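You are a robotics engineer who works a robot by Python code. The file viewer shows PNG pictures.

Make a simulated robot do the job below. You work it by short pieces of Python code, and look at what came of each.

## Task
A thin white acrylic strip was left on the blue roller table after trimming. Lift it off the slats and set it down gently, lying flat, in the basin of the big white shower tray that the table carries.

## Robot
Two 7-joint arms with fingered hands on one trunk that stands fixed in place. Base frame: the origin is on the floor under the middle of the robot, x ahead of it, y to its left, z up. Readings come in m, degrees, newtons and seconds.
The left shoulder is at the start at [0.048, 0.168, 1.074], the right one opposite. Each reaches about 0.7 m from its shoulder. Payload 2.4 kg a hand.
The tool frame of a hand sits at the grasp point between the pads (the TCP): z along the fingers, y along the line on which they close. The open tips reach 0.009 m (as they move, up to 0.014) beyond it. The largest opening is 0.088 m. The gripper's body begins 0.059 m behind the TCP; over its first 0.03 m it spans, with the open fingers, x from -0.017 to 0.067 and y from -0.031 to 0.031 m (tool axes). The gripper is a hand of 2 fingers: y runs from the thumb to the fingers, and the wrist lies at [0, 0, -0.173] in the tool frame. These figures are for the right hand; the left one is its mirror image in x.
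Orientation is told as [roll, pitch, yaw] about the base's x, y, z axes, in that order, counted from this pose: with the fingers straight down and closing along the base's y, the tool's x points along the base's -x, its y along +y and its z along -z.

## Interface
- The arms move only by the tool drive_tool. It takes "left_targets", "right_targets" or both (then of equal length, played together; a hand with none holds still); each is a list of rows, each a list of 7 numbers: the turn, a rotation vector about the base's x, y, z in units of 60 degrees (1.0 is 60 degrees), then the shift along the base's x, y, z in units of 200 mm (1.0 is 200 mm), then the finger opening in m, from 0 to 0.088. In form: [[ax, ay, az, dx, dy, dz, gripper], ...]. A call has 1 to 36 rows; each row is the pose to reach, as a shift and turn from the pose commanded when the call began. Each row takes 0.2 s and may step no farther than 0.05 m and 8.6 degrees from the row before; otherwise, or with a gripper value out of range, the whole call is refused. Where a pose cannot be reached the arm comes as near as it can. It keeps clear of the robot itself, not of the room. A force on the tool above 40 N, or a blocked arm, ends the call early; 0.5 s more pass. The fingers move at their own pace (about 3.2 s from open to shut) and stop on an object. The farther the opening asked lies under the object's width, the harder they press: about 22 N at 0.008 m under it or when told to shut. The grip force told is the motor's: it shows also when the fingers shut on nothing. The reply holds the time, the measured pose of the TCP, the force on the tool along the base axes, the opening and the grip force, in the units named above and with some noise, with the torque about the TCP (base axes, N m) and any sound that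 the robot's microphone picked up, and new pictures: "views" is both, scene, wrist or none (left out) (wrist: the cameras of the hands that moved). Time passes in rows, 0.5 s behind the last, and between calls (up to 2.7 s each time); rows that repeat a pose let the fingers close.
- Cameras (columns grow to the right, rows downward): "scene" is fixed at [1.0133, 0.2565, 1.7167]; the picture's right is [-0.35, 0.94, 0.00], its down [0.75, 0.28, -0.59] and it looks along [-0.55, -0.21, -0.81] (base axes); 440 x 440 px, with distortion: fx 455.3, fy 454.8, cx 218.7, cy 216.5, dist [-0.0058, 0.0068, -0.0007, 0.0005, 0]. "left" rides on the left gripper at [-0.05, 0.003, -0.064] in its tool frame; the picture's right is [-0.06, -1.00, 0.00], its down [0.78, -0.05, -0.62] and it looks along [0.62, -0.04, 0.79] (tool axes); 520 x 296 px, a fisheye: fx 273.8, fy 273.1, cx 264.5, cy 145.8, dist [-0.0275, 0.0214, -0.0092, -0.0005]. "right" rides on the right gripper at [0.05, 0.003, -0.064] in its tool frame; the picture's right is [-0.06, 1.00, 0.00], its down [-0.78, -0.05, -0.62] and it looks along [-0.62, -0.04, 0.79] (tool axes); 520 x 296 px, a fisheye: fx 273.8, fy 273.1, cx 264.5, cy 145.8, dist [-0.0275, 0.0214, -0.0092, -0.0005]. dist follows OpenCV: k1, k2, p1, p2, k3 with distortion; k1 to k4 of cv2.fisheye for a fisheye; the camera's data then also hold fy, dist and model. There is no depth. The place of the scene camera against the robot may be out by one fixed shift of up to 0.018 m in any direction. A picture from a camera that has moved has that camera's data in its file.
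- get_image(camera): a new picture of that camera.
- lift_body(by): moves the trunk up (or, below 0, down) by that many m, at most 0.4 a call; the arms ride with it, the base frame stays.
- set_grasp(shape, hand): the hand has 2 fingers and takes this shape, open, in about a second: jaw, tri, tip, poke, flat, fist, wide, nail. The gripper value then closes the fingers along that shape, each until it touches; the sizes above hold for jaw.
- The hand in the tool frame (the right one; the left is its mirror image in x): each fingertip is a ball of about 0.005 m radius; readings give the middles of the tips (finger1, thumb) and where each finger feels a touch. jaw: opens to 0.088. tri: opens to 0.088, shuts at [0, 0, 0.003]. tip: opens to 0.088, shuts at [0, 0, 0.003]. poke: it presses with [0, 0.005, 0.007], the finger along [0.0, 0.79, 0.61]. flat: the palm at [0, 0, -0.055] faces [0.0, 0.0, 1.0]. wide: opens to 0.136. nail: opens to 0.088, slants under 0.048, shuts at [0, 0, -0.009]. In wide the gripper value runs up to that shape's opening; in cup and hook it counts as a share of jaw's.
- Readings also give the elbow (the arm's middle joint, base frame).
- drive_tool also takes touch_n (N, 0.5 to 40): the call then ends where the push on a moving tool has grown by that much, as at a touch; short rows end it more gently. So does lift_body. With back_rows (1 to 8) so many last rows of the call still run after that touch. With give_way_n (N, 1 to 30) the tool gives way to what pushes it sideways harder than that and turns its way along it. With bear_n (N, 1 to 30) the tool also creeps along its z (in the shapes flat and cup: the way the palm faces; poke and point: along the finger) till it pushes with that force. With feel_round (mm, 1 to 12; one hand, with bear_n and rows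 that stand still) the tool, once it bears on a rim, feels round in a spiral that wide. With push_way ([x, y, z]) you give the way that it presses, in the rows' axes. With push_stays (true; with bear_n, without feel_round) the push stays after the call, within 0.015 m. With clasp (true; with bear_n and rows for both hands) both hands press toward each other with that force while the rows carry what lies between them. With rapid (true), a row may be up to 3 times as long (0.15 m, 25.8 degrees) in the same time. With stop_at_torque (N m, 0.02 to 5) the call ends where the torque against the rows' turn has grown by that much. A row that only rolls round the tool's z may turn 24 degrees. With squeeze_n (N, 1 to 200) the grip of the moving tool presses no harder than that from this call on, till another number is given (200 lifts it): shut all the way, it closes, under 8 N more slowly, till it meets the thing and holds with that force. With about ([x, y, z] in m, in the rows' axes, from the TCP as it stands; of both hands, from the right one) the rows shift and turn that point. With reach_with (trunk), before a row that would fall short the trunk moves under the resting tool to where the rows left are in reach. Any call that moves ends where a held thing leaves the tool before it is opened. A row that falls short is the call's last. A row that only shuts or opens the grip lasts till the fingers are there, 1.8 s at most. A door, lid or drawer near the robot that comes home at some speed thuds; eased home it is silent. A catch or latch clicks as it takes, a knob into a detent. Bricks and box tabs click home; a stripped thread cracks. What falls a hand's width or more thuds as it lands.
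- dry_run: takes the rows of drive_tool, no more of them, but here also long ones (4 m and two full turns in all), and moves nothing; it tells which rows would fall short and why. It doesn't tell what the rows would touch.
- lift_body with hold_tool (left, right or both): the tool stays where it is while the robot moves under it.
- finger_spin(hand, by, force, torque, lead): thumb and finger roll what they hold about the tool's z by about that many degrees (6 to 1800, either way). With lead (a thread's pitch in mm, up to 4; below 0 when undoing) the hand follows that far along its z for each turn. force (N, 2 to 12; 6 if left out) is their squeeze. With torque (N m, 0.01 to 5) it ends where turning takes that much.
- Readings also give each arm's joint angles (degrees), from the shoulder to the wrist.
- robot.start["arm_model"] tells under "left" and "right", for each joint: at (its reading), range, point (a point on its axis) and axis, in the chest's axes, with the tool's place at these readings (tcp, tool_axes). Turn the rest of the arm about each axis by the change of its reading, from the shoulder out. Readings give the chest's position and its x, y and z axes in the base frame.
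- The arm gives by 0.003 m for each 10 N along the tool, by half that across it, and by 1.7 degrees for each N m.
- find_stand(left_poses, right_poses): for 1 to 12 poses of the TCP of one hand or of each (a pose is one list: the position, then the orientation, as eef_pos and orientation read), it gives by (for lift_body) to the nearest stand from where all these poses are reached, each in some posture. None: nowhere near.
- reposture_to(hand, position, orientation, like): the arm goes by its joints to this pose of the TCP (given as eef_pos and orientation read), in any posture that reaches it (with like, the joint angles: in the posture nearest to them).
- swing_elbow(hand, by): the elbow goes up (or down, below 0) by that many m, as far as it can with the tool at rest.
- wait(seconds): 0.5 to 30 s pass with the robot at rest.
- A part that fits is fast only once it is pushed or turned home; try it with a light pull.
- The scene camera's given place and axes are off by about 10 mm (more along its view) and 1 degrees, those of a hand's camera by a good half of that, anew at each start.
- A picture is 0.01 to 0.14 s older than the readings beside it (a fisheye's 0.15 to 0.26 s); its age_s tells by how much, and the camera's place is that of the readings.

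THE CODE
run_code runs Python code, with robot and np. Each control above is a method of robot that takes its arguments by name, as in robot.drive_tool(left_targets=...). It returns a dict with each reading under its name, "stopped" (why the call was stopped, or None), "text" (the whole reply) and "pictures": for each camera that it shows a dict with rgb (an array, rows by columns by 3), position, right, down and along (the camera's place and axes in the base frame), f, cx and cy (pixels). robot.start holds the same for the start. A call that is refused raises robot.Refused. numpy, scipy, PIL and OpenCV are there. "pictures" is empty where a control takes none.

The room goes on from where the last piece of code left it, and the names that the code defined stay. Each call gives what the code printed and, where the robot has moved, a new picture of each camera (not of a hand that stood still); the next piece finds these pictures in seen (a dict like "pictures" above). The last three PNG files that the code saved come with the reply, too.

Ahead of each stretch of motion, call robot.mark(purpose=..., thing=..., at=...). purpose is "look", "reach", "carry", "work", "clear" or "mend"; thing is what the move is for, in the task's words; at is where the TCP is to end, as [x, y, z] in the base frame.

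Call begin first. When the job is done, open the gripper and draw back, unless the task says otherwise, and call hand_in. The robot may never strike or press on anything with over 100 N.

Request:
begin()

```text
The code runs in /workdir/runs/start0.
clock: 0.0
left_eef_pos: [0.3627, 0.1962, 1.0762]
left_orientation: [0.0, 0.1, -0.1]
left_contact_force: [0.3, -0.4, -0.5]
left_wrist_torque: [0.01, 0.0, -0.01]
left_grip_width: 0.0881
left_grip_force: 0.1
left_shape: jaw
left_fingertips: [[0.0003, 0.0487, 0.0031], [0.0003, -0.05, 0.0031]]
left_joint angles: [114.3, 53.8, -74.5, 105.5, 109.7, -115.2, 147.6]
left_elbow: [0.217, 0.3705, 1.1359]
right_eef_pos: [0.3366, -0.1204, 1.0843]
right_orientation: [-0.1, 0.0, -0.1]
right_contact_force: [-0.4, 0.2, -0.5]
right_wrist_torque: [-0.01, -0.02, 0.01]
right_grip_width: 0.088
right_grip_force: 0.0
right_shape: jaw
right_fingertips: [[0.0001, 0.0492, 0.004], [0.0004, -0.0488, 0.0025]]
right_joint angles: [112.1, 41.8, -68.0, 110.3, 114.0, -115.1, -13.8]
right_elbow: [0.2551, -0.3279, 1.1447]
trunk travel left (down, up): [-0.304, 0.546]
chest position: [0.0309, -0.0002, 1.0759]
chest axes: [[0.9933, -0.0004, -0.1154], [0.0004, 1.0, -0.0003], [0.1154, 0.0002, 0.9933]]
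at 0 s; pictures: scene, right, left
```

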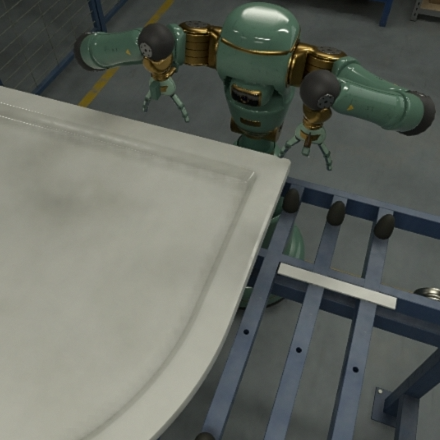

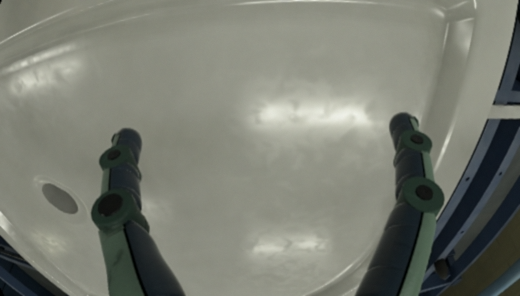

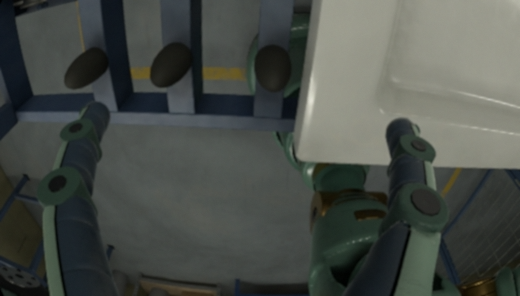

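```python
import numpy as np, cv2
from PIL import Image
s=robot.start
print(s.keys())
for k,v in s['pictures'].items():
    print(k,{a:b for a,b in v.items() if a!='rgb'})
print(s['arm_model'])
def save(p,name,sc=3,crop=None):
    im=p['rgb'] if isinstance(p,dict) else p
    if crop: im=im[crop[1]:crop[3],crop[0]:crop[2]]
    im=cv2.resize(np.ascontiguousarray(im),None,fx=sc,fy=sc,interpolation=cv2.INTER_CUBIC)
    Image.fromarray(im).save(name)
save(s['pictures']['scene'],'a.png',2.5)
save(s['pictures']['left'],'b.png',2.5)
save(s['pictures']['right'],'c.png',2.5)
```

```text
dict_keys(['stopped', 'text', 'clock', 'left_eef_pos', 'left_orientation', 'left_contact_force', 'left_wrist_torque', 'left_grip_width', 'left_grip_force', 'left_shape', 'left_fingertips', 'left_joint angles', 'left_elbow', 'right_eef_pos', 'right_orientation', 'right_contact_force', 'right_wrist_torque', 'right_grip_width', 'right_grip_force', 'right_shape', 'right_fingertips', 'right_joint angles', 'right_elbow', 'trunk travel left (down, up)', 'chest position', 'chest axes', 'pictures', 'arm_model'])
scene {'position': array([1.0133, 0.2565, 1.7167]), 'right': array([-0.3513,  0.9363,  0.    ]), 'down': array([ 0.7546,  0.2831, -0.5919]), 'along': array([-0.5542, -0.2079, -0.806 ]), 'f': 455.3, 'cx': 218.7, 'cy': 216.5, 'fy': 454.8, 'dist': array([-0.0058,  0.0068, -0.0007,  0.0005,  0.    ]), 'model': 'radial', 'age_s': 0.102}
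right {'position': array([ 0.286 , -0.1167,  1.1483]), 'right': array([ 0.0624,  0.9981, -0.0012]), 'down': array([ 0.7843, -0.0483,  0.6185]), 'along': array([ 0.6172, -0.0395, -0.7858]), 'f': 273.8, 'cx': 264.5, 'cy': 145.8, 'fy': 273.1, 'dist': array([-0.0275,  0.0214, -0.0092, -0.0005]), 'model': 'fisheye', 'age_s': 0.185}
left {'position': array([0.4132, 0.2004, 1.141 ]), 'right': array([ 6.140e-02, -9.981e-01, -2.000e-04]), 'down': array([-0.7826, -0.0483,  0.6206]), 'along': array([-0.6194, -0.038 , -0.7841]), 'f': 273.8, 'cx': 264.5, 'cy': 145.8, 'fy': 273.1, 'dist': array([-0.0275,  0.0214, -0.0092, -0.0005]), 'model': 'fisheye', 'age_s': 0.212}
{'left': {'at': [114.29, 53.76, -74.46, 105.49, 109.68, -115.21, 147.63], 'range': [[-66.0, 170.0], [-23.0, 147.0], [-147.0, 147.0], [2.0, 144.0], [-164.0, 164.0], [-115.0, 115.0], [-172.0, 172.0]], 'point': [[0.016, 0.1034, 0.0001], [0.016, 0.1675, 0.0001], [0.0597, 0.2329, 0.02], [0.1779, 0.3699, 0.082], [0.2309, 0.326, 0.131], [0.304, 0.1963, 0.2124], [0.3105, 0.1963, 0.1578]], 'axis': [[0.0, -1.0, -0.0003], [-0.4147, -0.0003, 0.91], [-0.538, -0.8064, -0.2454], [0.5961, -0.1581, -0.7872], [-0.4307, 0.7644, -0.4797], [-0.8388, -0.5352, -0.0998], [-0.1179, -0.0005, 0.993]], 'slides': [False, False, False, False, False, False, False], 'tcp': [0.3244, 0.1964, 0.0405], 'tool_axes': [[-0.993, 0.0002, -0.1179], [0.0002, 1.0, 0.0005], [0.1179, 0.0005, -0.993]]}, 'right': {'at': [112.09, 41.83, -68.04, 110.31, 114.03, -115.14, -13.83], 'range': [[-66.0, 170.0], [-23.0, 147.0], [-147.0, 147.0], [2.0, 144.0], [-164.0, 164.0], [-115.0, 115.0], [-172.0, 172.0]], 'point': [[0.0161, -0.104, 0.0], [0.0161, -0.1681, 0.0], [0.072, -0.2222, 0.0229], [0.2143, -0.3295, 0.0924], [0.2493, -0.2698, 0.1409], [0.2772, -0.1206, 0.2167], [0.2837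, -0.1206, 0.1621]], 'axis': [[0.0, -1.0, -0.0003], [0.3794, 0.0003, -0.9252], [0.6895, -0.6669, 0.2825], [-0.5826, -0.2789, 0.7634], [0.1642, 0.8795, 0.4467], [0.9643, -0.2386, 0.1152], [0.1185, -0.0008, -0.993]], 'slides': [False, False, False, False, False, False, False], 'tcp': [0.2977, -0.1207, 0.0448], 'tool_axes': [[-0.993, -0.0004, -0.1185], [-0.0003, 1.0, -0.0009], [0.1185, -0.0008, -0.993]]}}
at 0 s; pictures: a.png, b.png, c.png
```

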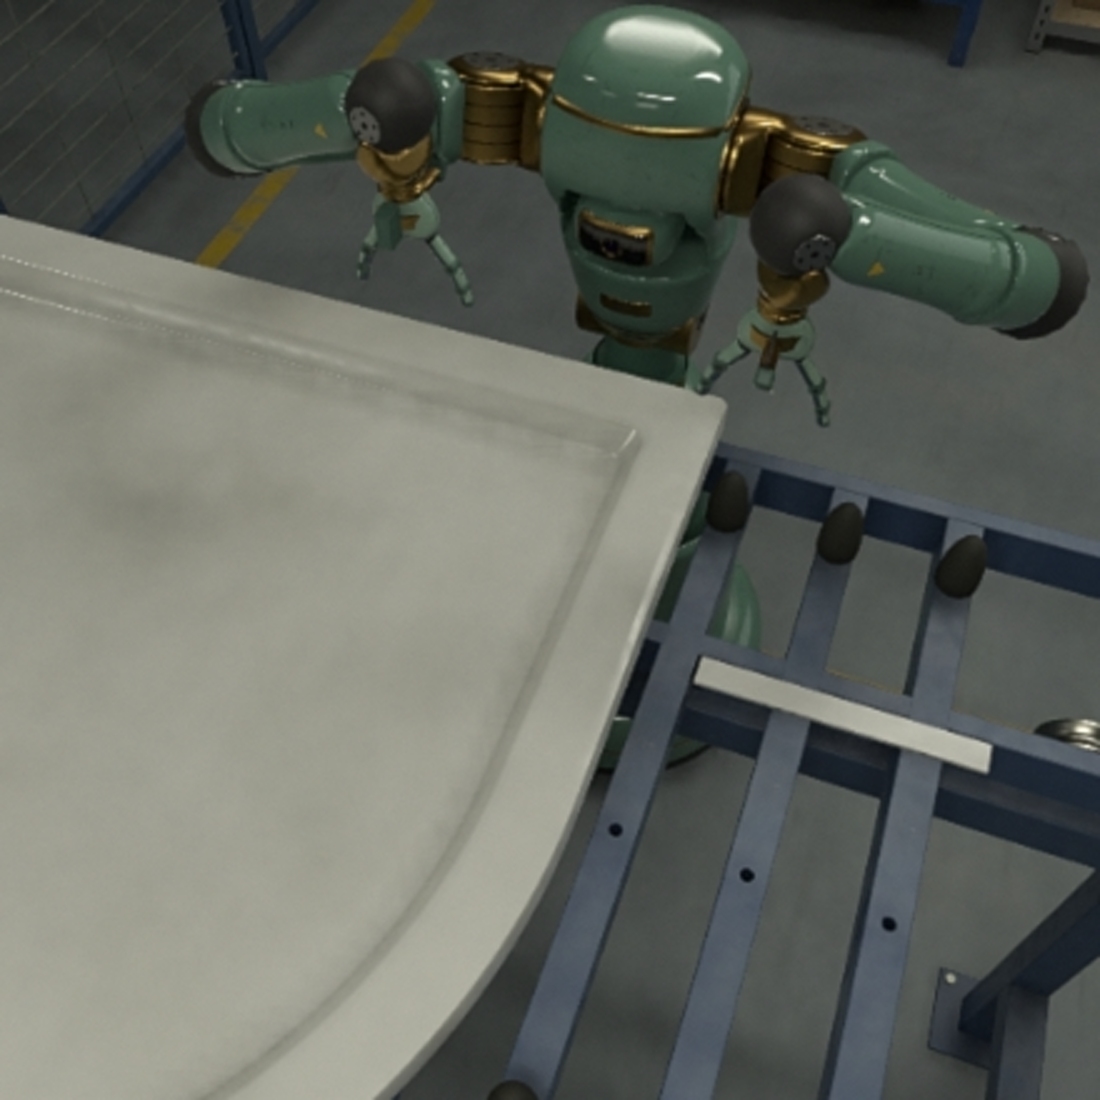

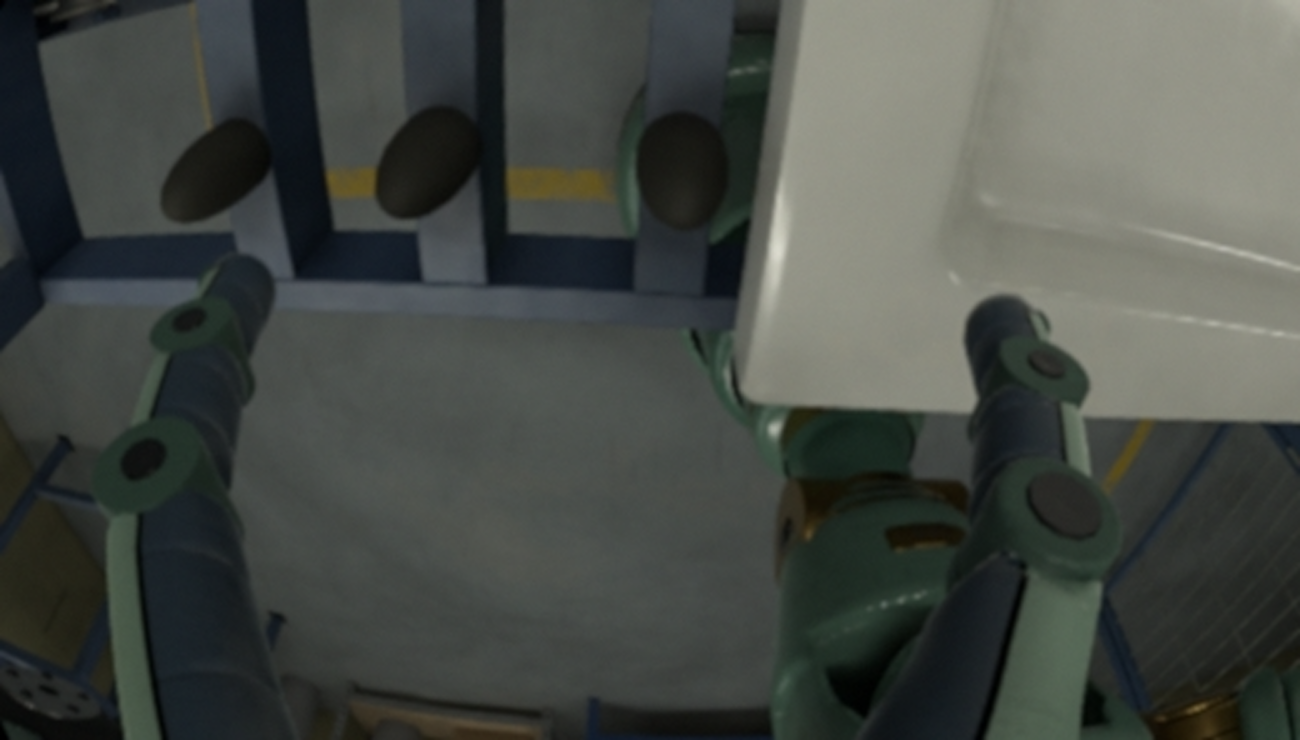

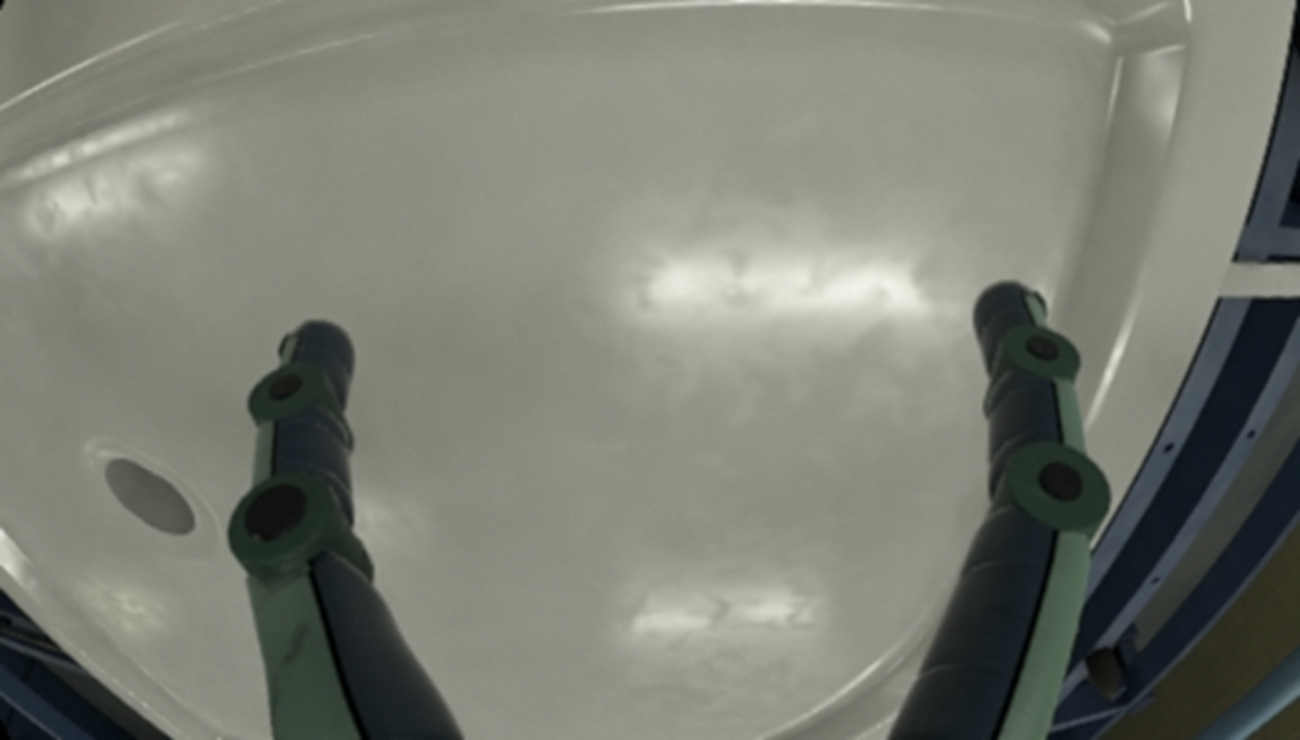

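```python
def ray(p,u,v):
    K=np.array([[p['f'],0,p['cx']],[0,p['fy'],p['cy']],[0,0,1]])
    pt=np.array([[[u,v]]],float)
    if p['model']=='fisheye':
        n=cv2.fisheye.undistortPoints(pt,K,np.array(p['dist'],float))[0,0]
    else:
        n=cv2.undistortPoints(pt,K,np.array(p['dist'],float))[0,0]
    d=n[0]*p['right']+n[1]*p['down']+p['along']
    return np.array(p['position']),d/np.linalg.norm(d)
def onz(p,u,v,z):
    o,d=ray(p,u,v); return o+d*(z-o[2])/d[2]
def proj(p,X):
    X=np.atleast_2d(np.array(X,float))-p['position']
    c=np.stack([X@p['right'],X@p['down'],X@p['along']],1)
    K=np.array([[p['f'],0,p['cx']],[0,p['fy'],p['cy']],[0,0,1]])
    if p['model']=='fisheye':
        r=cv2.fisheye.projectPoints(c[:,None,:],np.zeros(3),np.zeros(3),K,np.array(p['dist'],float))[0]
    else:
        r=cv2.projectPoints(c,np.zeros(3),np.zeros(3),K,np.array(p['dist'],float))[0]
    return r[:,0,:]
def tri(*obs):
    A=np.zeros((3,3));b=np.zeros(3);R=[]
    for p,u,v in obs:
        o,d=ray(p,u,v);M=np.eye(3)-np.outer(d,d);A+=M;b+=M@o;R.append((o,M))
    X=np.linalg.solve(A,b)
    return X.round(4),[round(float(np.linalg.norm(M@(X-o))),4) for o,M in R]
P=s['pictures'];S,L,R_=P['scene'],P['left'],P['right']
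def avg(cam,n=6):
    ps=[robot.get_image(camera=cam) for _ in range(n)]
    ps=[q['pictures'][cam] for q in ps]
    p=dict(ps[-1]);p['rgb']=np.mean([q['rgb'] for q in ps],0).astype(np.uint8);return p
def zoom(p,name,crop,sc=8,g=0.7,step=10):
    im=p['rgb'][crop[1]:crop[3],crop[0]:crop[2]].astype(float)/255
    im=(im**g*255).astype(np.uint8)
    im=cv2.resize(im,None,fx=sc,fy=sc,interpolation=cv2.INTER_CUBIC)
    for x in range(-(-crop[0]//step)*step,crop[2],step):
        X=int((x-crop[0]+.5)*sc);cv2.line(im,(X,0),(X,8),(255,255,0),1);cv2.putText(im,str(x),(X-12,20),0,.4,(255,255,0))
    for y in range(-(-crop[1]//step)*step,crop[3],step):
        Y=int((y-crop[1]+.5)*sc);cv2.line(im,(0,Y),(8,Y),(255,255,0),1);cv2.putText(im,str(y),(10,Y+4),0,.4,(255,255,0))
    Image.fromarray(im).save(name)
zoom(S,'a.png',(230,140,440,340),6)
zoom(R_,'b.png',(420,0,520,296),4)
k=2.5
c=lambda x:(x+.5)/k-.5
print('tray corner',tri((S,c(724),c(401)),(L,c(745),c(400))))
print('inner corner',tri((S,c(636),c(430)),(L,c(950),c(275))))
print('inner corner low',tri((S,c(615),c(456)),(L,c(990),c(205))))
print('slat2 junction',tri((S,c(868),c(497)),(L,c(422),c(282))),tri((S,c(835),c(488)),(L,c(488),c(284))))
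print('roller',tri((S,c(729),c(502)),(L,c(683),c(170))),tri((S,c(841),c(533)),(L,c(429),c(161))),tri((S,c(961),c(567)),(L,c(215),c(170))))
print('holes',tri((S,c(615),c(829)),(R_,c(1168),c(447))),tri((S,c(747),c(875)),(R_,c(1251),c(434))))
```

```text
tray corner (array([0.1012, 0.1259, 0.7728]), [0.0067, 0.0067])
inner corner (array([0.2863, 0.0726, 0.8976]), [0.0078, 0.0078])
inner corner low (array([0.3193, 0.0615, 0.8915]), [0.0087, 0.0087])
slat2 junction (array([0.2324, 0.312 , 0.8357]), [0.0104, 0.0104]) (array([0.2191, 0.2796, 0.8178]), [0.0093, 0.0093])
roller (array([0.2839, 0.1799, 0.8174]), [0.002, 0.002]) (array([0.3038, 0.2956, 0.8511]), [0.0072, 0.0072]) (array([0.3139, 0.4049, 0.868 ]), [0.0088, 0.0088])
holes (array([0.6372, 0.2137, 0.8568]), [0.0416, 0.0416]) (array([0.6346, 0.3176, 0.8552]), [0.0393, 0.0393])
at 0 s; pictures: a.png, b.png
```

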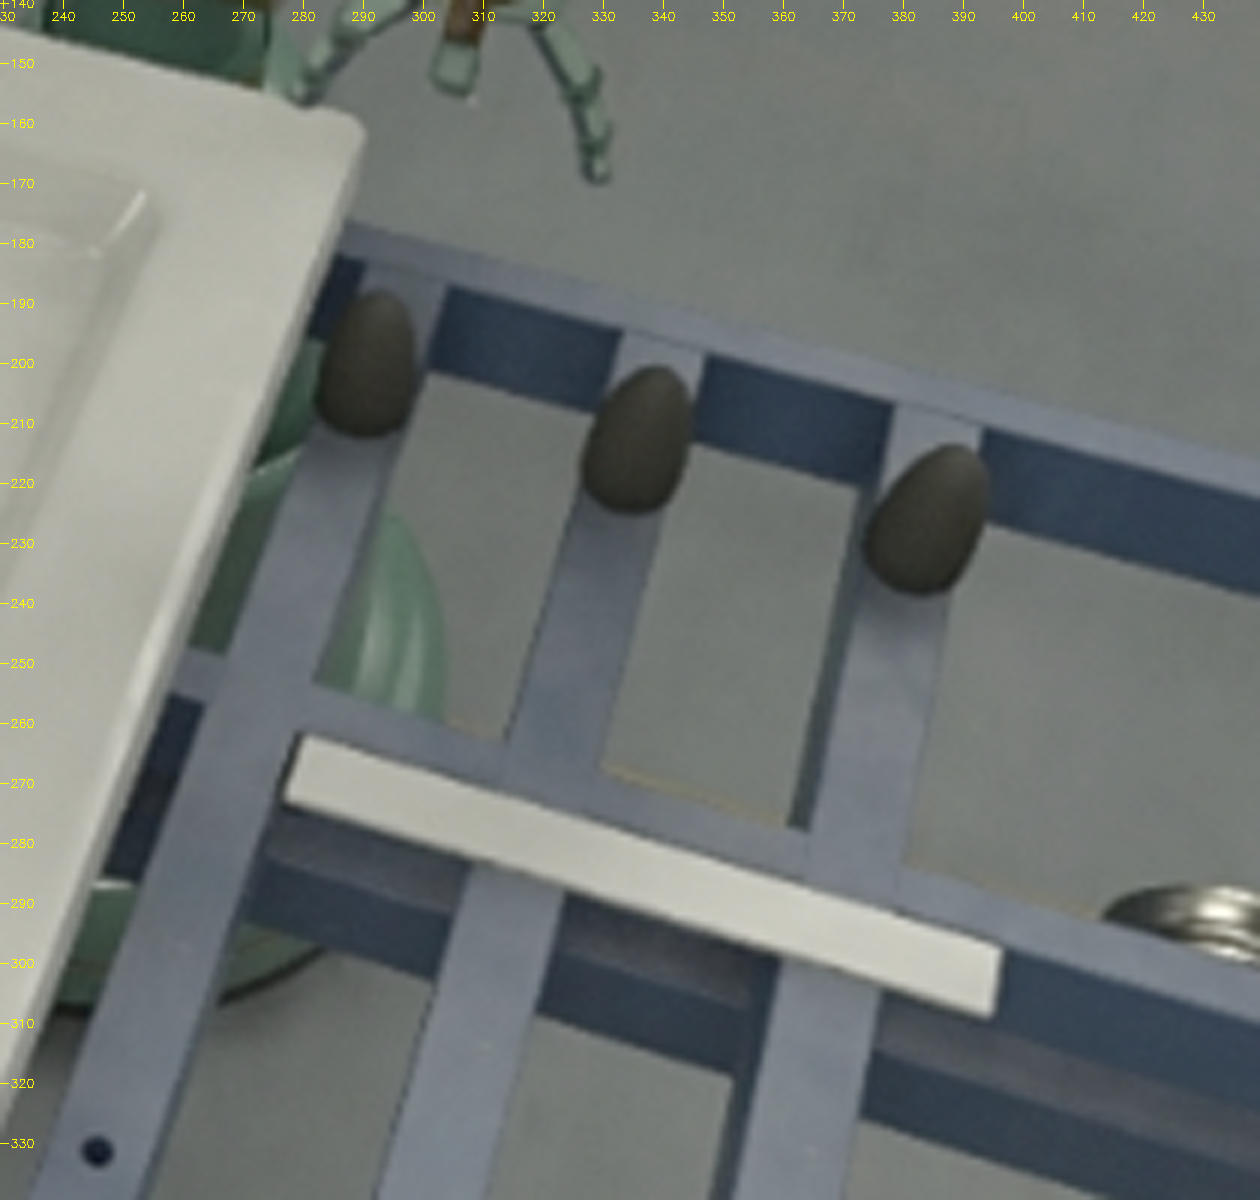

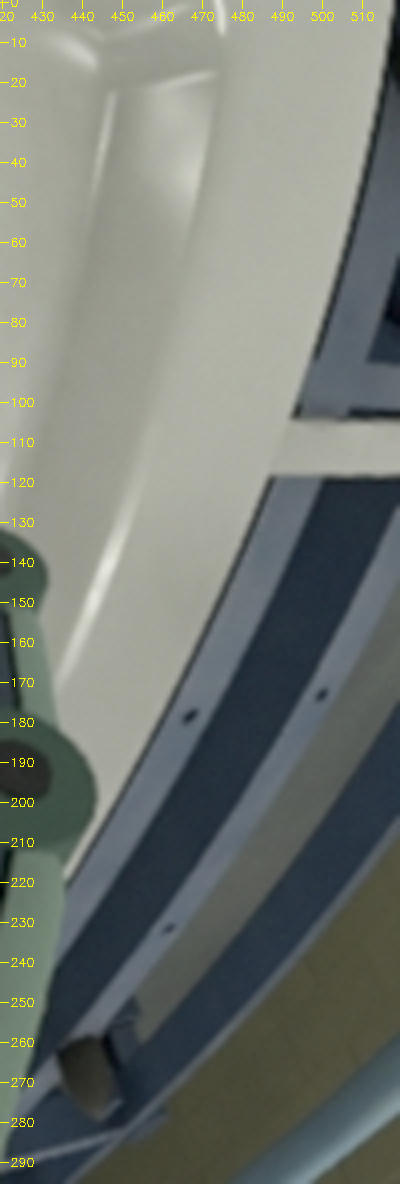

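```python
print('holes',tri((S,c(747),c(875)),(R_,467,178.5)),tri((S,c(889),c(924)),(R_,500,173.3)))
print('inner corner',tri((S,c(636),c(430)),(L,c(950),c(275)),(R_,475,3)),tri((L,c(950),c(275)),(R_,475,3)))
print('inner low',tri((S,c(615),c(456)),(L,c(990),c(205)),(R_,443,14)),tri((L,c(990),c(205)),(R_,443,14)))
for h in('left','right'):
    p=np.array(s[h+'_eef_pos'])
    print(h,proj(S,[p+[0,.049,-.003],p+[0,-.05,-.003]]))
    print(proj(P[h],[p+[0,.049,-.003],p+[0,-.05,-.003]]))
SA=avg('scene',8)
zoom(SA,'a.png',(130,60,350,190),6)
zoom(SA,'b.png',(260,240,410,330),8)
for z in(.80,.82,.84,.86):
    print(z,[onz(S,u,v,z).round(3) for u,v in[(280,262),(277,273),(396,297.5),(395,309)]])
```

```text
holes (array([0.6543, 0.2927, 0.8267]), [0.0007, 0.0007]) (array([0.6533, 0.4065, 0.8274]), [0.0013, 0.0013])
inner corner (array([0.3014, 0.0826, 0.921 ]), [0.0105, 0.0084, 0.0036]) (array([0.2981, 0.0821, 0.9281]), [0.0021, 0.0021])
inner low (array([0.3222, 0.0639, 0.8966]), [0.0088, 0.0089, 0.0008]) (array([0.3195, 0.0601, 0.9043]), [0.0018, 0.0018])
left [[331.29607194 158.04686928]
 [281.94470485 145.2542277 ]]
[[122.06298025 131.77395884]
 [409.4654728  145.97710856]]
right [[185.69453545 108.24356682]
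 [143.17343607  97.48149051]]
[[409.48148132 134.03483976]
 [120.36278992 148.19744263]]
0.8 [array([0.456, 0.2  , 0.8  ]), array([0.487, 0.201, 0.8  ]), array([0.454, 0.465, 0.8  ]), array([0.482, 0.467, 0.8  ])]
0.82 [array([0.468, 0.201, 0.82 ]), array([0.498, 0.203, 0.82 ]), array([0.466, 0.46 , 0.82 ]), array([0.494, 0.462, 0.82 ])]
0.84 [array([0.48 , 0.202, 0.84 ]), array([0.51 , 0.204, 0.84 ]), array([0.478, 0.456, 0.84 ]), array([0.506, 0.458, 0.84 ])]
0.86 [array([0.493, 0.204, 0.86 ]), array([0.521, 0.205, 0.86 ]), array([0.49 , 0.451, 0.86 ]), array([0.517, 0.453, 0.86 ])]
at 0 s; pictures: a.png, b.png
```

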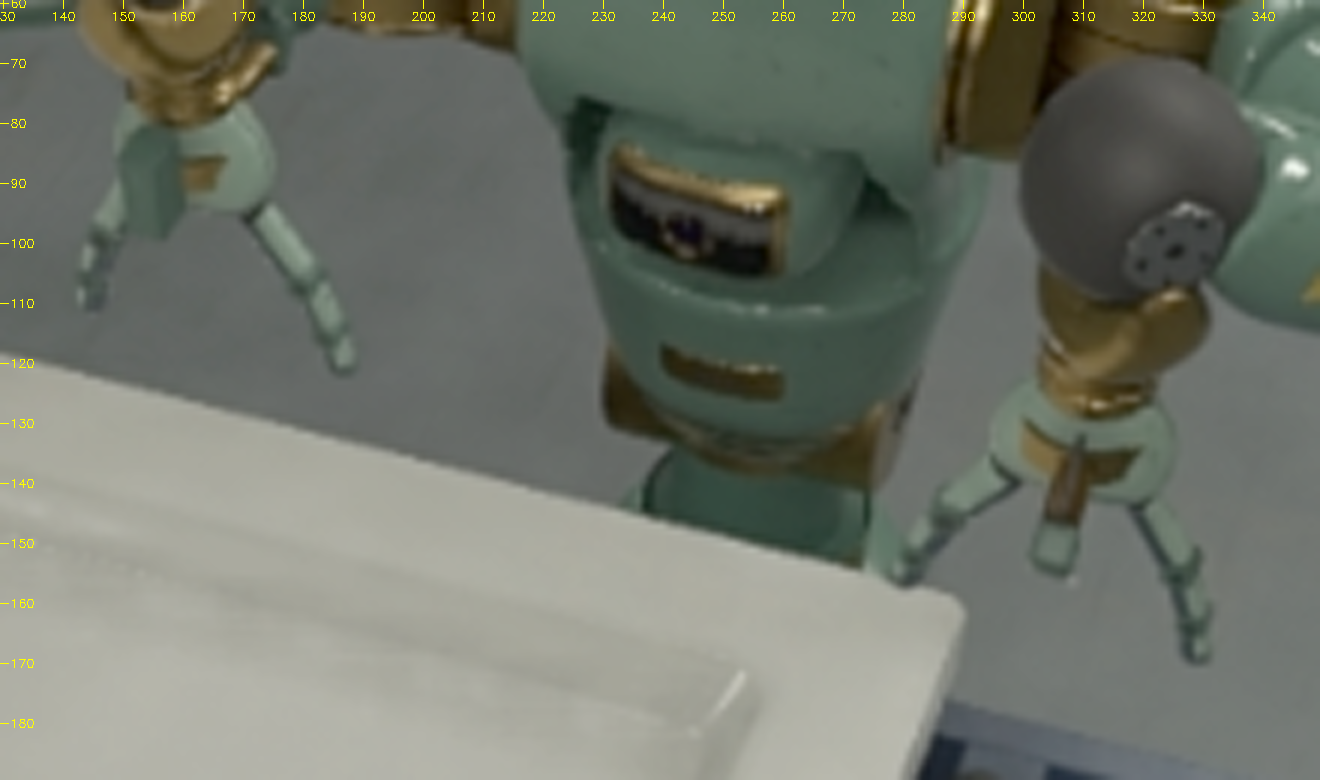

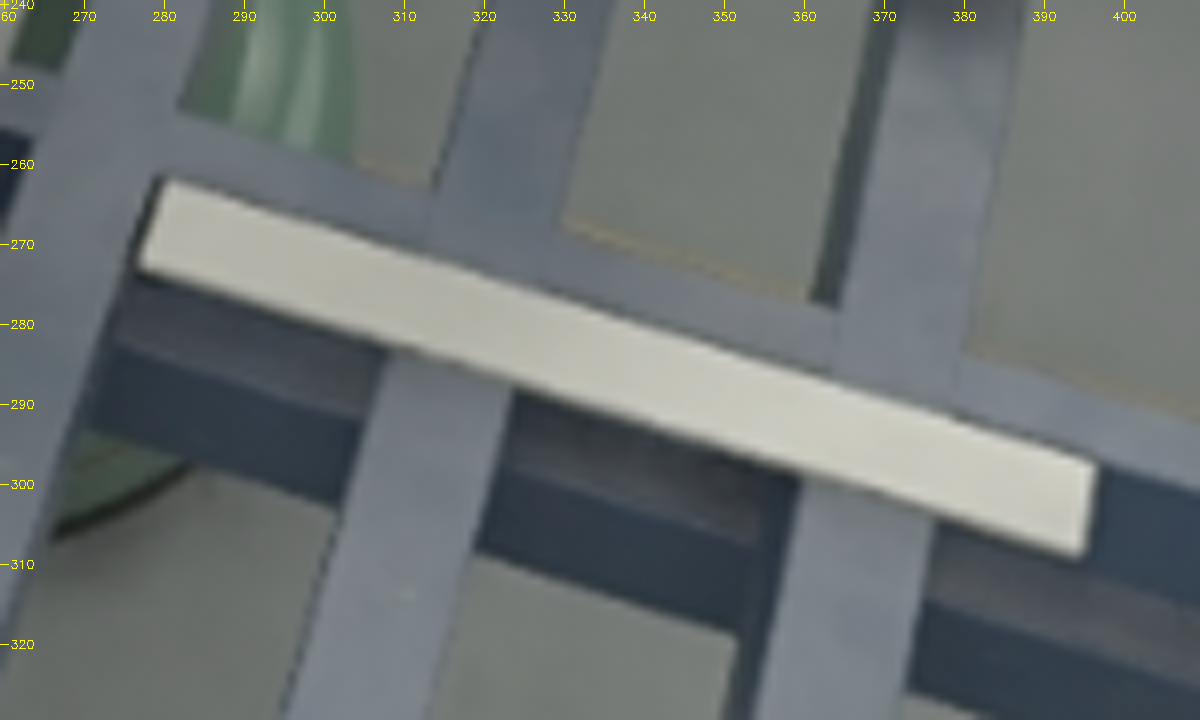

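```python
LA=avg('left',6);RA=avg('right',6)
zoom(LA,'a.png',(0,0,320,180),4)
zoom(LA,'b.png',(240,0,520,200),5)
zoom(RA,'c.png',(90,100,450,220),4)
```

```text
at 0 s; pictures: a.png, b.png, c.png
```

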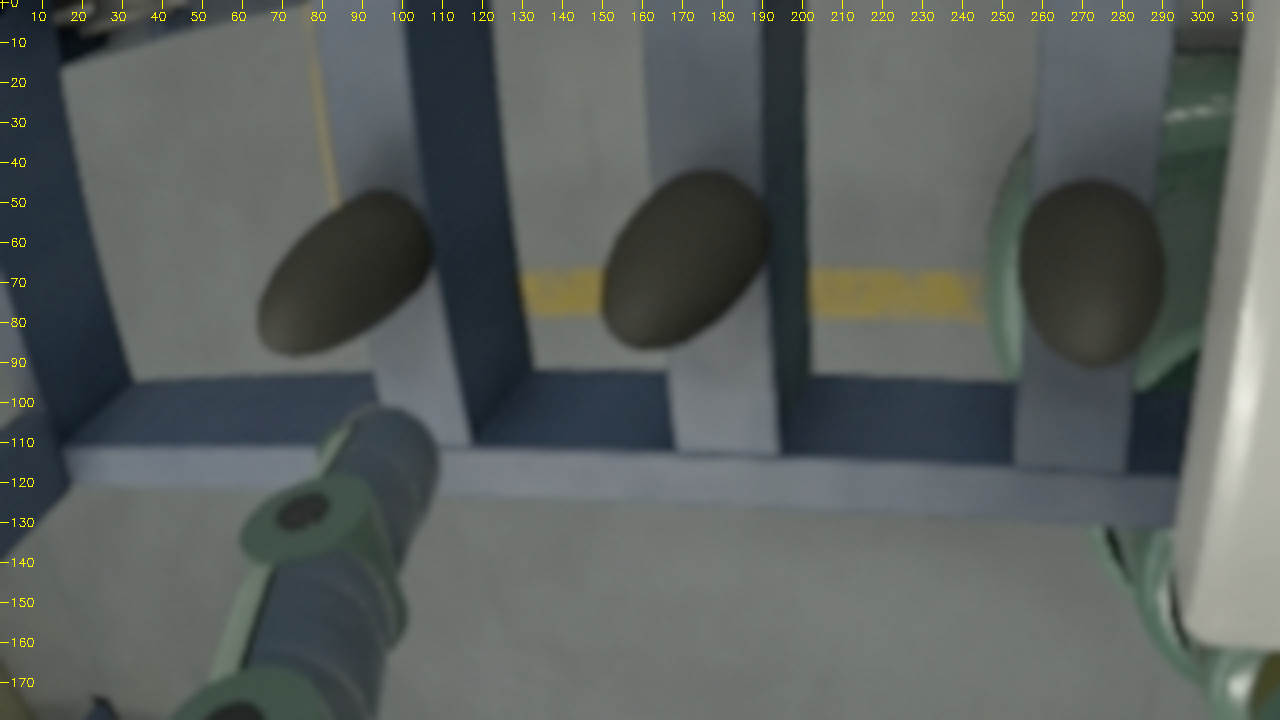

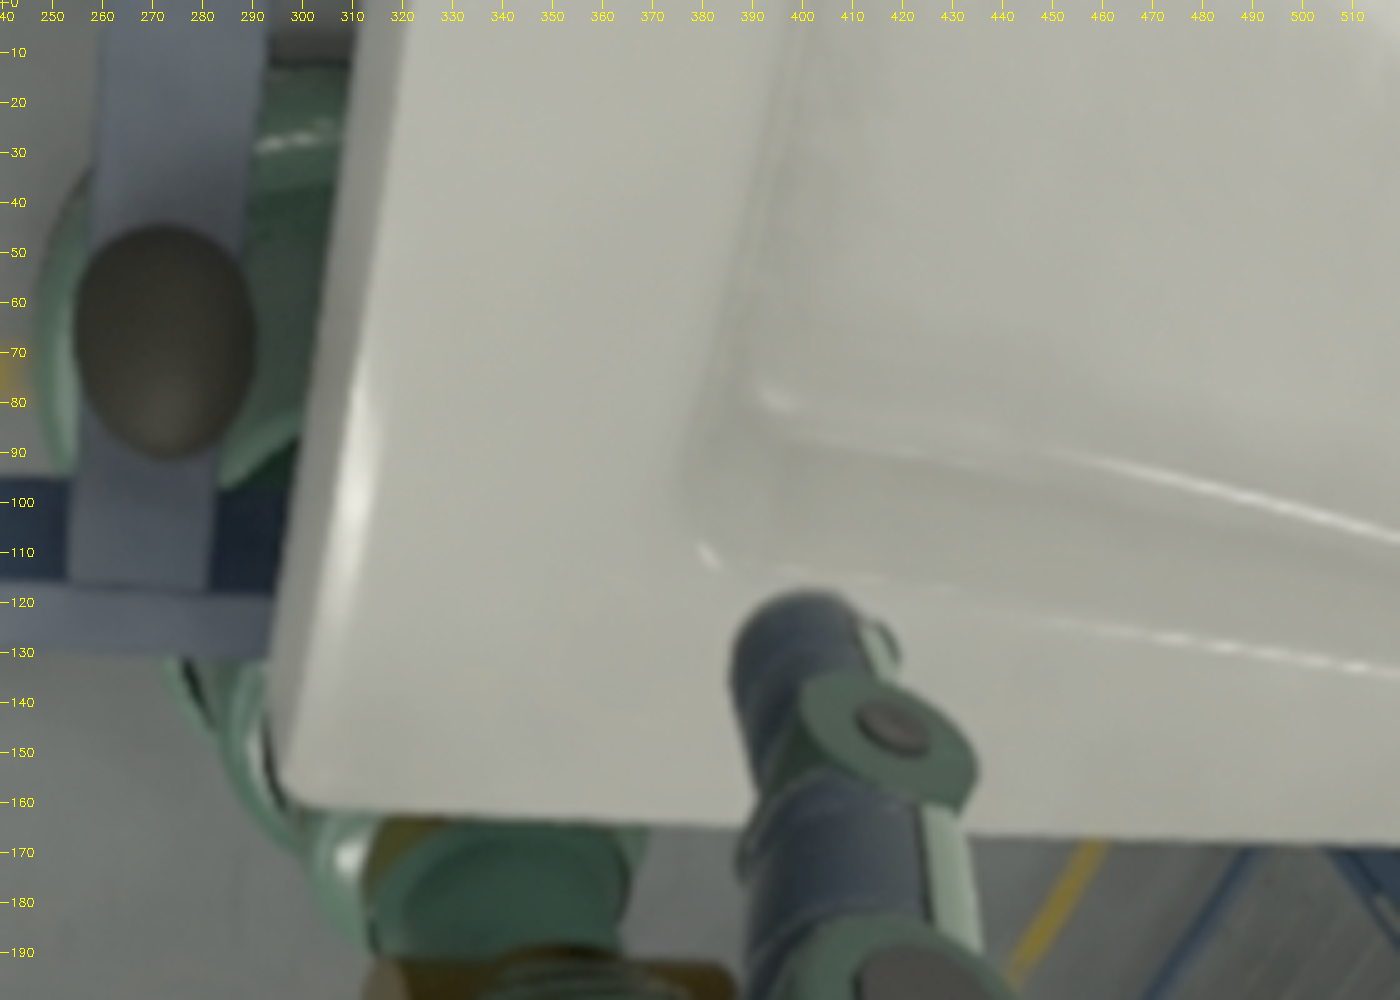

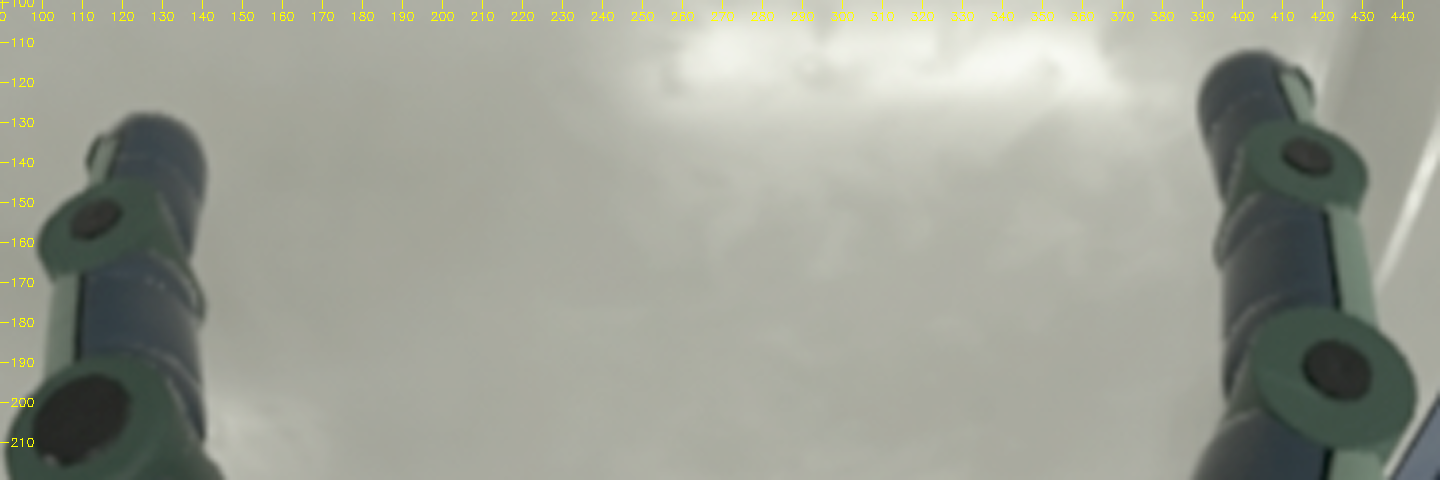

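```python
from scipy.optimize import least_squares
from scipy.spatial.transform import Rotation as Rot
def corr(p,x):
    M=np.stack([p['right'],p['down'],p['along']],1)
    q=dict(p);q['position']=p['position']+M@x[:3]
    M2=M@Rot.from_rotvec(x[3:6]).as_matrix()
    q['right'],q['down'],q['along']=M2.T
    return q
R0=np.diag([-1.,1,-1])
def toolR(r,h): return Rot.from_euler('xyz',r[h+'_orientation'],degrees=True).as_matrix()@R0
def tips(r,h): return np.array(r[h+'_eef_pos'])+np.array(r[h+'_fingertips'])@toolR(r,h).T
tl,tr=tips(s,'left'),tips(s,'right')
views={'S':(S,0),'L':(L,1),'R':(R_,2)}
known=[('S',tl[0],329,167.3,1),('S',tl[1],280.3,154.5,1),('S',tr[0],186.7,119.3,1),('S',tr[1],144.7,108.5,1),
 ('L',tl[0],95,116,1.5),('L',tl[1],401,133,1.5),('R',tr[0],403,126,1.5),('R',tr[1],127,141.5,1.5)]
# name: (on slat level, obs)
feats={
 'h2':(1,[('S',c(747),c(875),.7),('R',467,178.5,.7)]),
 'h3':(1,[('S',c(889),c(924),.7),('R',500,173.3,.7)]),
 'j1a':(1,[('S',290.3,183,.8),('L',281,117.3,1)]),
 'j1b':(1,[('S',304,187,.8),('L',253,115.7,1)]),
 'j2a':(1,[('S',333.4,194.6,.8),('L',194.5,113,1)]),
 'j2b':(1,[('S',347,198.5,.8),('L',168.5,112.3,1)]),
 'j3a':(1,[('S',378.5,207,.8),('L',117.5,111,1)]),
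 'tc':(0,[('S',289.5,160,1.5),('L',298,159.5,2)]),
 'ic':(0,[('S',254,171,2),('L',380,110,3),('R',475,3,4)]),
 'il':(0,[('S',245.5,182,2),('L',394,80,3),('R',443,14,4)]),
}
def BA():
    names=list(feats)
    X0=[tri(*[(views[v][0],a,b) for v,a,b,_ in feats[n][1]])[0] for n in names]
    x0=np.r_[np.zeros(18),.82,np.ravel(X0)]
    def res(x):
        V={k:corr(p,x[6*i:6*i+6]) for k,(p,i) in views.items()}
        r=[x[0:3]/.012,x[3:6]/.015,x[6:9]/.005,x[9:12]/.009,x[12:15]/.005,x[15:18]/.009]
        for v,X,a,b,sg in known: r.append((proj(V[v],X)[0]-[a,b])/sg)
        for j,n in enumerate(names):
            X=x[19+3*j:22+3*j]
            if feats[n][0]==1: r.append([(X[2]-x[18])/.0007])
            for v,a,b,sg in feats[n][1]: r.append((proj(V[v],X)[0]-[a,b])/sg)
        return np.concatenate(r)
    o=least_squares(res,x0,x_scale=.01)
    sd=np.sqrt(np.diag(np.linalg.inv(o.jac.T@o.jac)))
    print('cost',o.cost,len(o.fun),'cams',o.x[:18].reshape(3,6).round(4),'z',o.x[18].round(4),sd[18].round(4))
    for j,n in enumerate(names): print(n,o.x[19+3*j:22+3*j].round(4),sd[19+3*j:22+3*j].round(4))
    return o.x
xb=BA()
Sc,Lc,Rc=corr(S,xb[:6]),corr(L,xb[6:12]),corr(R_,xb[12:18])
z=xb[18]
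print('strip',[onz(Sc,u,v,z+.003).round(4) for u,v in[(280.2,261.5),(276.8,273),(396.5,297.5),(395,309)]])
print('strip R',[onz(Rc,u,v,z+.003).round(4) for u,v in[(495,104.3),(519,105),(488,118.3),(519,118.7),(512,101.5),(512,90)]])
print('cross',[onz(Sc,u,v,z).round(4) for u,v in[(282,253),(263.5,257),(330,267),(364,278),(397,297.5),(409,301)]])
print('slats',[onz(Sc,u,v,z).round(4) for u,v in[(308,283),(323.5,288),(359.5,299),(376,304)]])
print('tray edge',[onz(Sc,c(u),c(v),.925).round(3) for u,v in[(724,401),(650,625),(570,840),(500,970),(395,1098),(0,215)]])
print('floor edge',[onz(Sc,c(u),c(v),.89).round(3) for u,v in[(615,456),(540,640),(465,810),(400,915),(300,1020),(200,1098),(0,295)]])
```

```text
cost 6.422892342966905 85 cams [[-0.002  -0.0033 -0.0145  0.0155  0.0019  0.0034]
 [ 0.0065  0.005   0.0071  0.0039  0.0077 -0.0037]
 [-0.0006  0.0023 -0.004  -0.0004  0.0061  0.0008]] z 0.8394 0.004
h2 [0.646  0.2887 0.8394] [0.0025 0.0025 0.004 ]
h3 [0.6458 0.403  0.8394] [0.0027 0.003  0.004 ]
j1a [0.2192 0.1581 0.8395] [0.0036 0.002  0.004 ]
j1b [0.2194 0.1944 0.8394] [0.0036 0.002  0.004 ]
j2a [0.2193 0.2709 0.8394] [0.0036 0.0023 0.004 ]
j2b [0.2193 0.3066 0.8395] [0.0036 0.0026 0.004 ]
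j3a [0.2196 0.3854 0.8395] [0.0037 0.0034 0.004 ]
tc [0.2232 0.1455 0.9256] [0.0278 0.0068 0.0312]
ic [0.297  0.0794 0.9366] [0.0028 0.0027 0.0038]
il [0.318  0.0612 0.9116] [0.0028 0.0028 0.0042]
strip [array([0.4603, 0.1983, 0.8424]), array([0.492 , 0.1993, 0.8424]), array([0.461 , 0.4582, 0.8424]), array([0.4897, 0.4586, 0.8424])]
strip R [array([0.4635, 0.2691, 0.8424]), array([0.4625, 0.3462, 0.8424]), array([0.4925, 0.2641, 0.8424]), array([0.4933, 0.3663, 0.8424]), array([0.456 , 0.3179, 0.8424]), array([0.433 , 0.3049, 0.8424])]
cross [array([0.4347, 0.1958, 0.8394]), array([0.4601, 0.1588, 0.8394]), array([0.4333, 0.3078, 0.8394]), array([0.4352, 0.3848, 0.8394]), array([0.4587, 0.4599, 0.8394]), array([0.4583, 0.4852, 0.8394])]
slats [array([0.4908, 0.2708, 0.8394]), array([0.4911, 0.3057, 0.8394]), array([0.4905, 0.3844, 0.8394]), array([0.4901, 0.4196, 0.8394])]
tray edge [array([0.224, 0.146, 0.925]), array([0.499, 0.155, 0.925]), array([0.701, 0.156, 0.925]), array([0.807, 0.142, 0.925]), array([0.906, 0.109, 0.925]), array([ 0.225, -0.703,  0.925])]
floor edge [array([0.299, 0.06 , 0.89 ]), array([0.525, 0.066, 0.89 ]), array([0.693, 0.066, 0.89 ]), array([0.787, 0.053, 0.89 ]), array([0.879, 0.018, 0.89 ]), array([ 0.947, -0.021,  0.89 ]), array([ 0.31 , -0.656,  0.89 ])]
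at 0 s; pictures: none, as the robot has not moved
```

```python
def path(dp,rv=(0,0,0),g=0.088,n=None,g0=None,fn=None):
    dp=np.array(dp,float);rv=np.array(rv,float)
    if n is None: n=int(max(2,np.ceil(1.55*max(np.linalg.norm(dp)/.045,np.linalg.norm(rv)/8.3))))
    rows=[]
    for i in range(1,n+1):
        t=i/n;u=t*t*(3-2*t)
        d=dp*u if fn is None else fn(u)
        gg=g if g0 is None else g0+(g-g0)*min(1,t*1.3)
        rows.append([*(rv*u/60),*(d/.2),gg])
    return [[float(a) for a in r] for r in rows]
p0=np.array(s['left_eef_pos'])
def row(p,yaw,g=.04): return [0,0,yaw/60,*[float(a) for a in (np.array(p)-p0)/.2],g]
print(robot.dry_run(left_targets=path(np.array([.477,.328,.91])-p0,(0,0,-90),.042))['text'])
for end,yaw in(([.5,-.02],-180),([.5,-.02],0),([.47,-.11],-90),([.48,-.07],-135)):
    print(end,yaw,robot.dry_run(left_targets=[row([.477,.328,.91],-90),row([.477,.328,.838],-90),row([.477,.328,.98],-90),row([*end,.98],yaw),row([*end,.895],yaw)])['text'])
print('drain',onz(Rc,c(150),c(496),.90))
```

```text
every row is in reach
left fingertips at the last pose, as now bent (base frame): [[0.525, 0.328, 0.908], [0.426, 0.328, 0.908]]
[0.5, -0.02] -180 every row is in reach
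left fingertips at the last pose, as now bent (base frame): [[0.499, -0.069, 0.893], [0.499, 0.03, 0.893]]
[0.5, -0.02] 0 every row is in reach
left fingertips at the last pose, as now bent (base frame): [[0.499, 0.029, 0.893], [0.499, -0.07, 0.893]]
[0.47, -0.11] -90 every row is in reach
left fingertips at the last pose, as now bent (base frame): [[0.518, -0.11, 0.893], [0.419, -0.11, 0.893]]
[0.48, -0.07] -135 every row is in reach
left fingertips at the last pose, as now bent (base frame): [[0.514, -0.104, 0.893], [0.444, -0.034, 0.893]]
drain [ 0.58422097 -0.51526371  0.9       ]
at 0 s; pictures: scene
```

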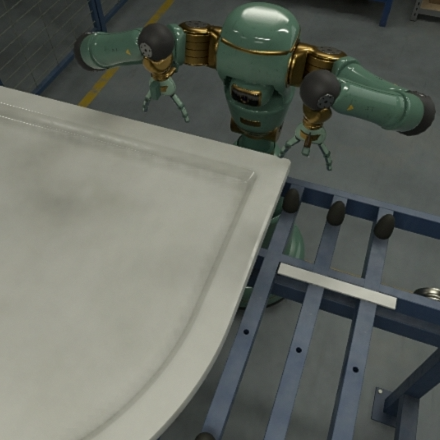

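```python
robot.mark(purpose='reach',thing='white acrylic strip',at=[.477,.328,.845])
r0=robot.set_grasp(shape='nail',hand='left')
print(r0['text'])
cmd=np.array([.477,.328,.895])
r1=robot.drive_tool(left_targets=path(cmd-p0,(0,0,-90),.042,g0=.088),views='both')
print(r1['text'])
L1=avg('left',5);S1=avg('scene',5)
zoom(L1,'a.png',(0,0,520,296),3,step=20)
zoom(S1,'b.png',(240,150,440,330),6)
```

```text
clock: 0.9
left_eef_pos: [0.3629, 0.1964, 1.0764]
left_orientation: [0.0, 0.1, -0.1]
left_contact_force: [-0.3, 0.7, -0.1]
left_wrist_torque: [0.05, -0.02, 0.02]
left_grip_width: 0.0881
left_grip_force: 0.1
left_shape: nail
left_fingertips: [[0.0003, 0.0487, 0.0031], [0.0003, -0.05, 0.0031]]
left_joint angles: [114.3, 53.7, -74.5, 105.3, 109.7, -115.3, 147.6]
left_elbow: [0.217, 0.3705, 1.1359]
right_eef_pos: [0.337, -0.1203, 1.0847]
right_orientation: [-0.1, 0.1, -0.1]
right_contact_force: [0.2, -0.4, -1.0]
right_wrist_torque: [0.0, 0.01, -0.02]
right_grip_width: 0.088
right_grip_force: 0.1
right_shape: jaw
right_fingertips: [[0.0001, 0.0492, 0.004], [0.0004, -0.0488, 0.0025]]
right_joint angles: [112.1, 41.8, -68.0, 110.1, 114.0, -115.2, -13.9]
right_elbow: [0.2561, -0.3272, 1.1422]
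trunk travel left (down, up): [-0.304, 0.546]
chest position: [0.0309, -0.0002, 1.0759]
chest axes: [[0.9933, 0.0, -0.1154], [-0.0001, 1.0, -0.0003], [0.1154, 0.0003, 0.9933]]
clock: 5.4
left_eef_pos: [0.4751, 0.3282, 0.8953]
left_orientation: [0.1, 0.0, -90.1]
left_contact_force: [0.4, 0.5, -0.6]
left_wrist_torque: [0.02, 0.02, -0.03]
left_grip_width: 0.0428
left_grip_force: 0.2
left_shape: nail
left_fingertips: [[-0.0003, 0.0264, -0.0084], [-0.0005, -0.0279, -0.0089]]
left_joint angles: [95.4, 55.4, -89.1, 72.5, 89.2, -89.7, 17.0]
left_elbow: [0.2233, 0.3727, 1.0728]
right_eef_pos: [0.3369, -0.1202, 1.0847]
right_orientation: [-0.1, 0.1, -0.1]
right_contact_force: [0.9, 0.1, 0.4]
right_wrist_torque: [-0.03, -0.02, 0.0]
right_grip_width: 0.088
right_grip_force: 0.0
right_shape: jaw
right_fingertips: [[0.0001, 0.0492, 0.004], [0.0004, -0.0488, 0.0025]]
right_joint angles: [112.0, 41.8, -68.1, 110.3, 114.0, -115.2, -13.9]
right_elbow: [0.2547, -0.3288, 1.142]
left joints allow a turn about the tool's z of: [180.0, -150.0]
trunk travel left (down, up): [-0.304, 0.546]
chest position: [0.0327, 0.0004, 1.0748]
chest axes: [[0.9933, -0.0001, -0.1152], [0.0, 1.0, -0.0006], [0.1152, 0.0006, 0.9933]]
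at 5 s; pictures: scene, left, a.png, b.png
```

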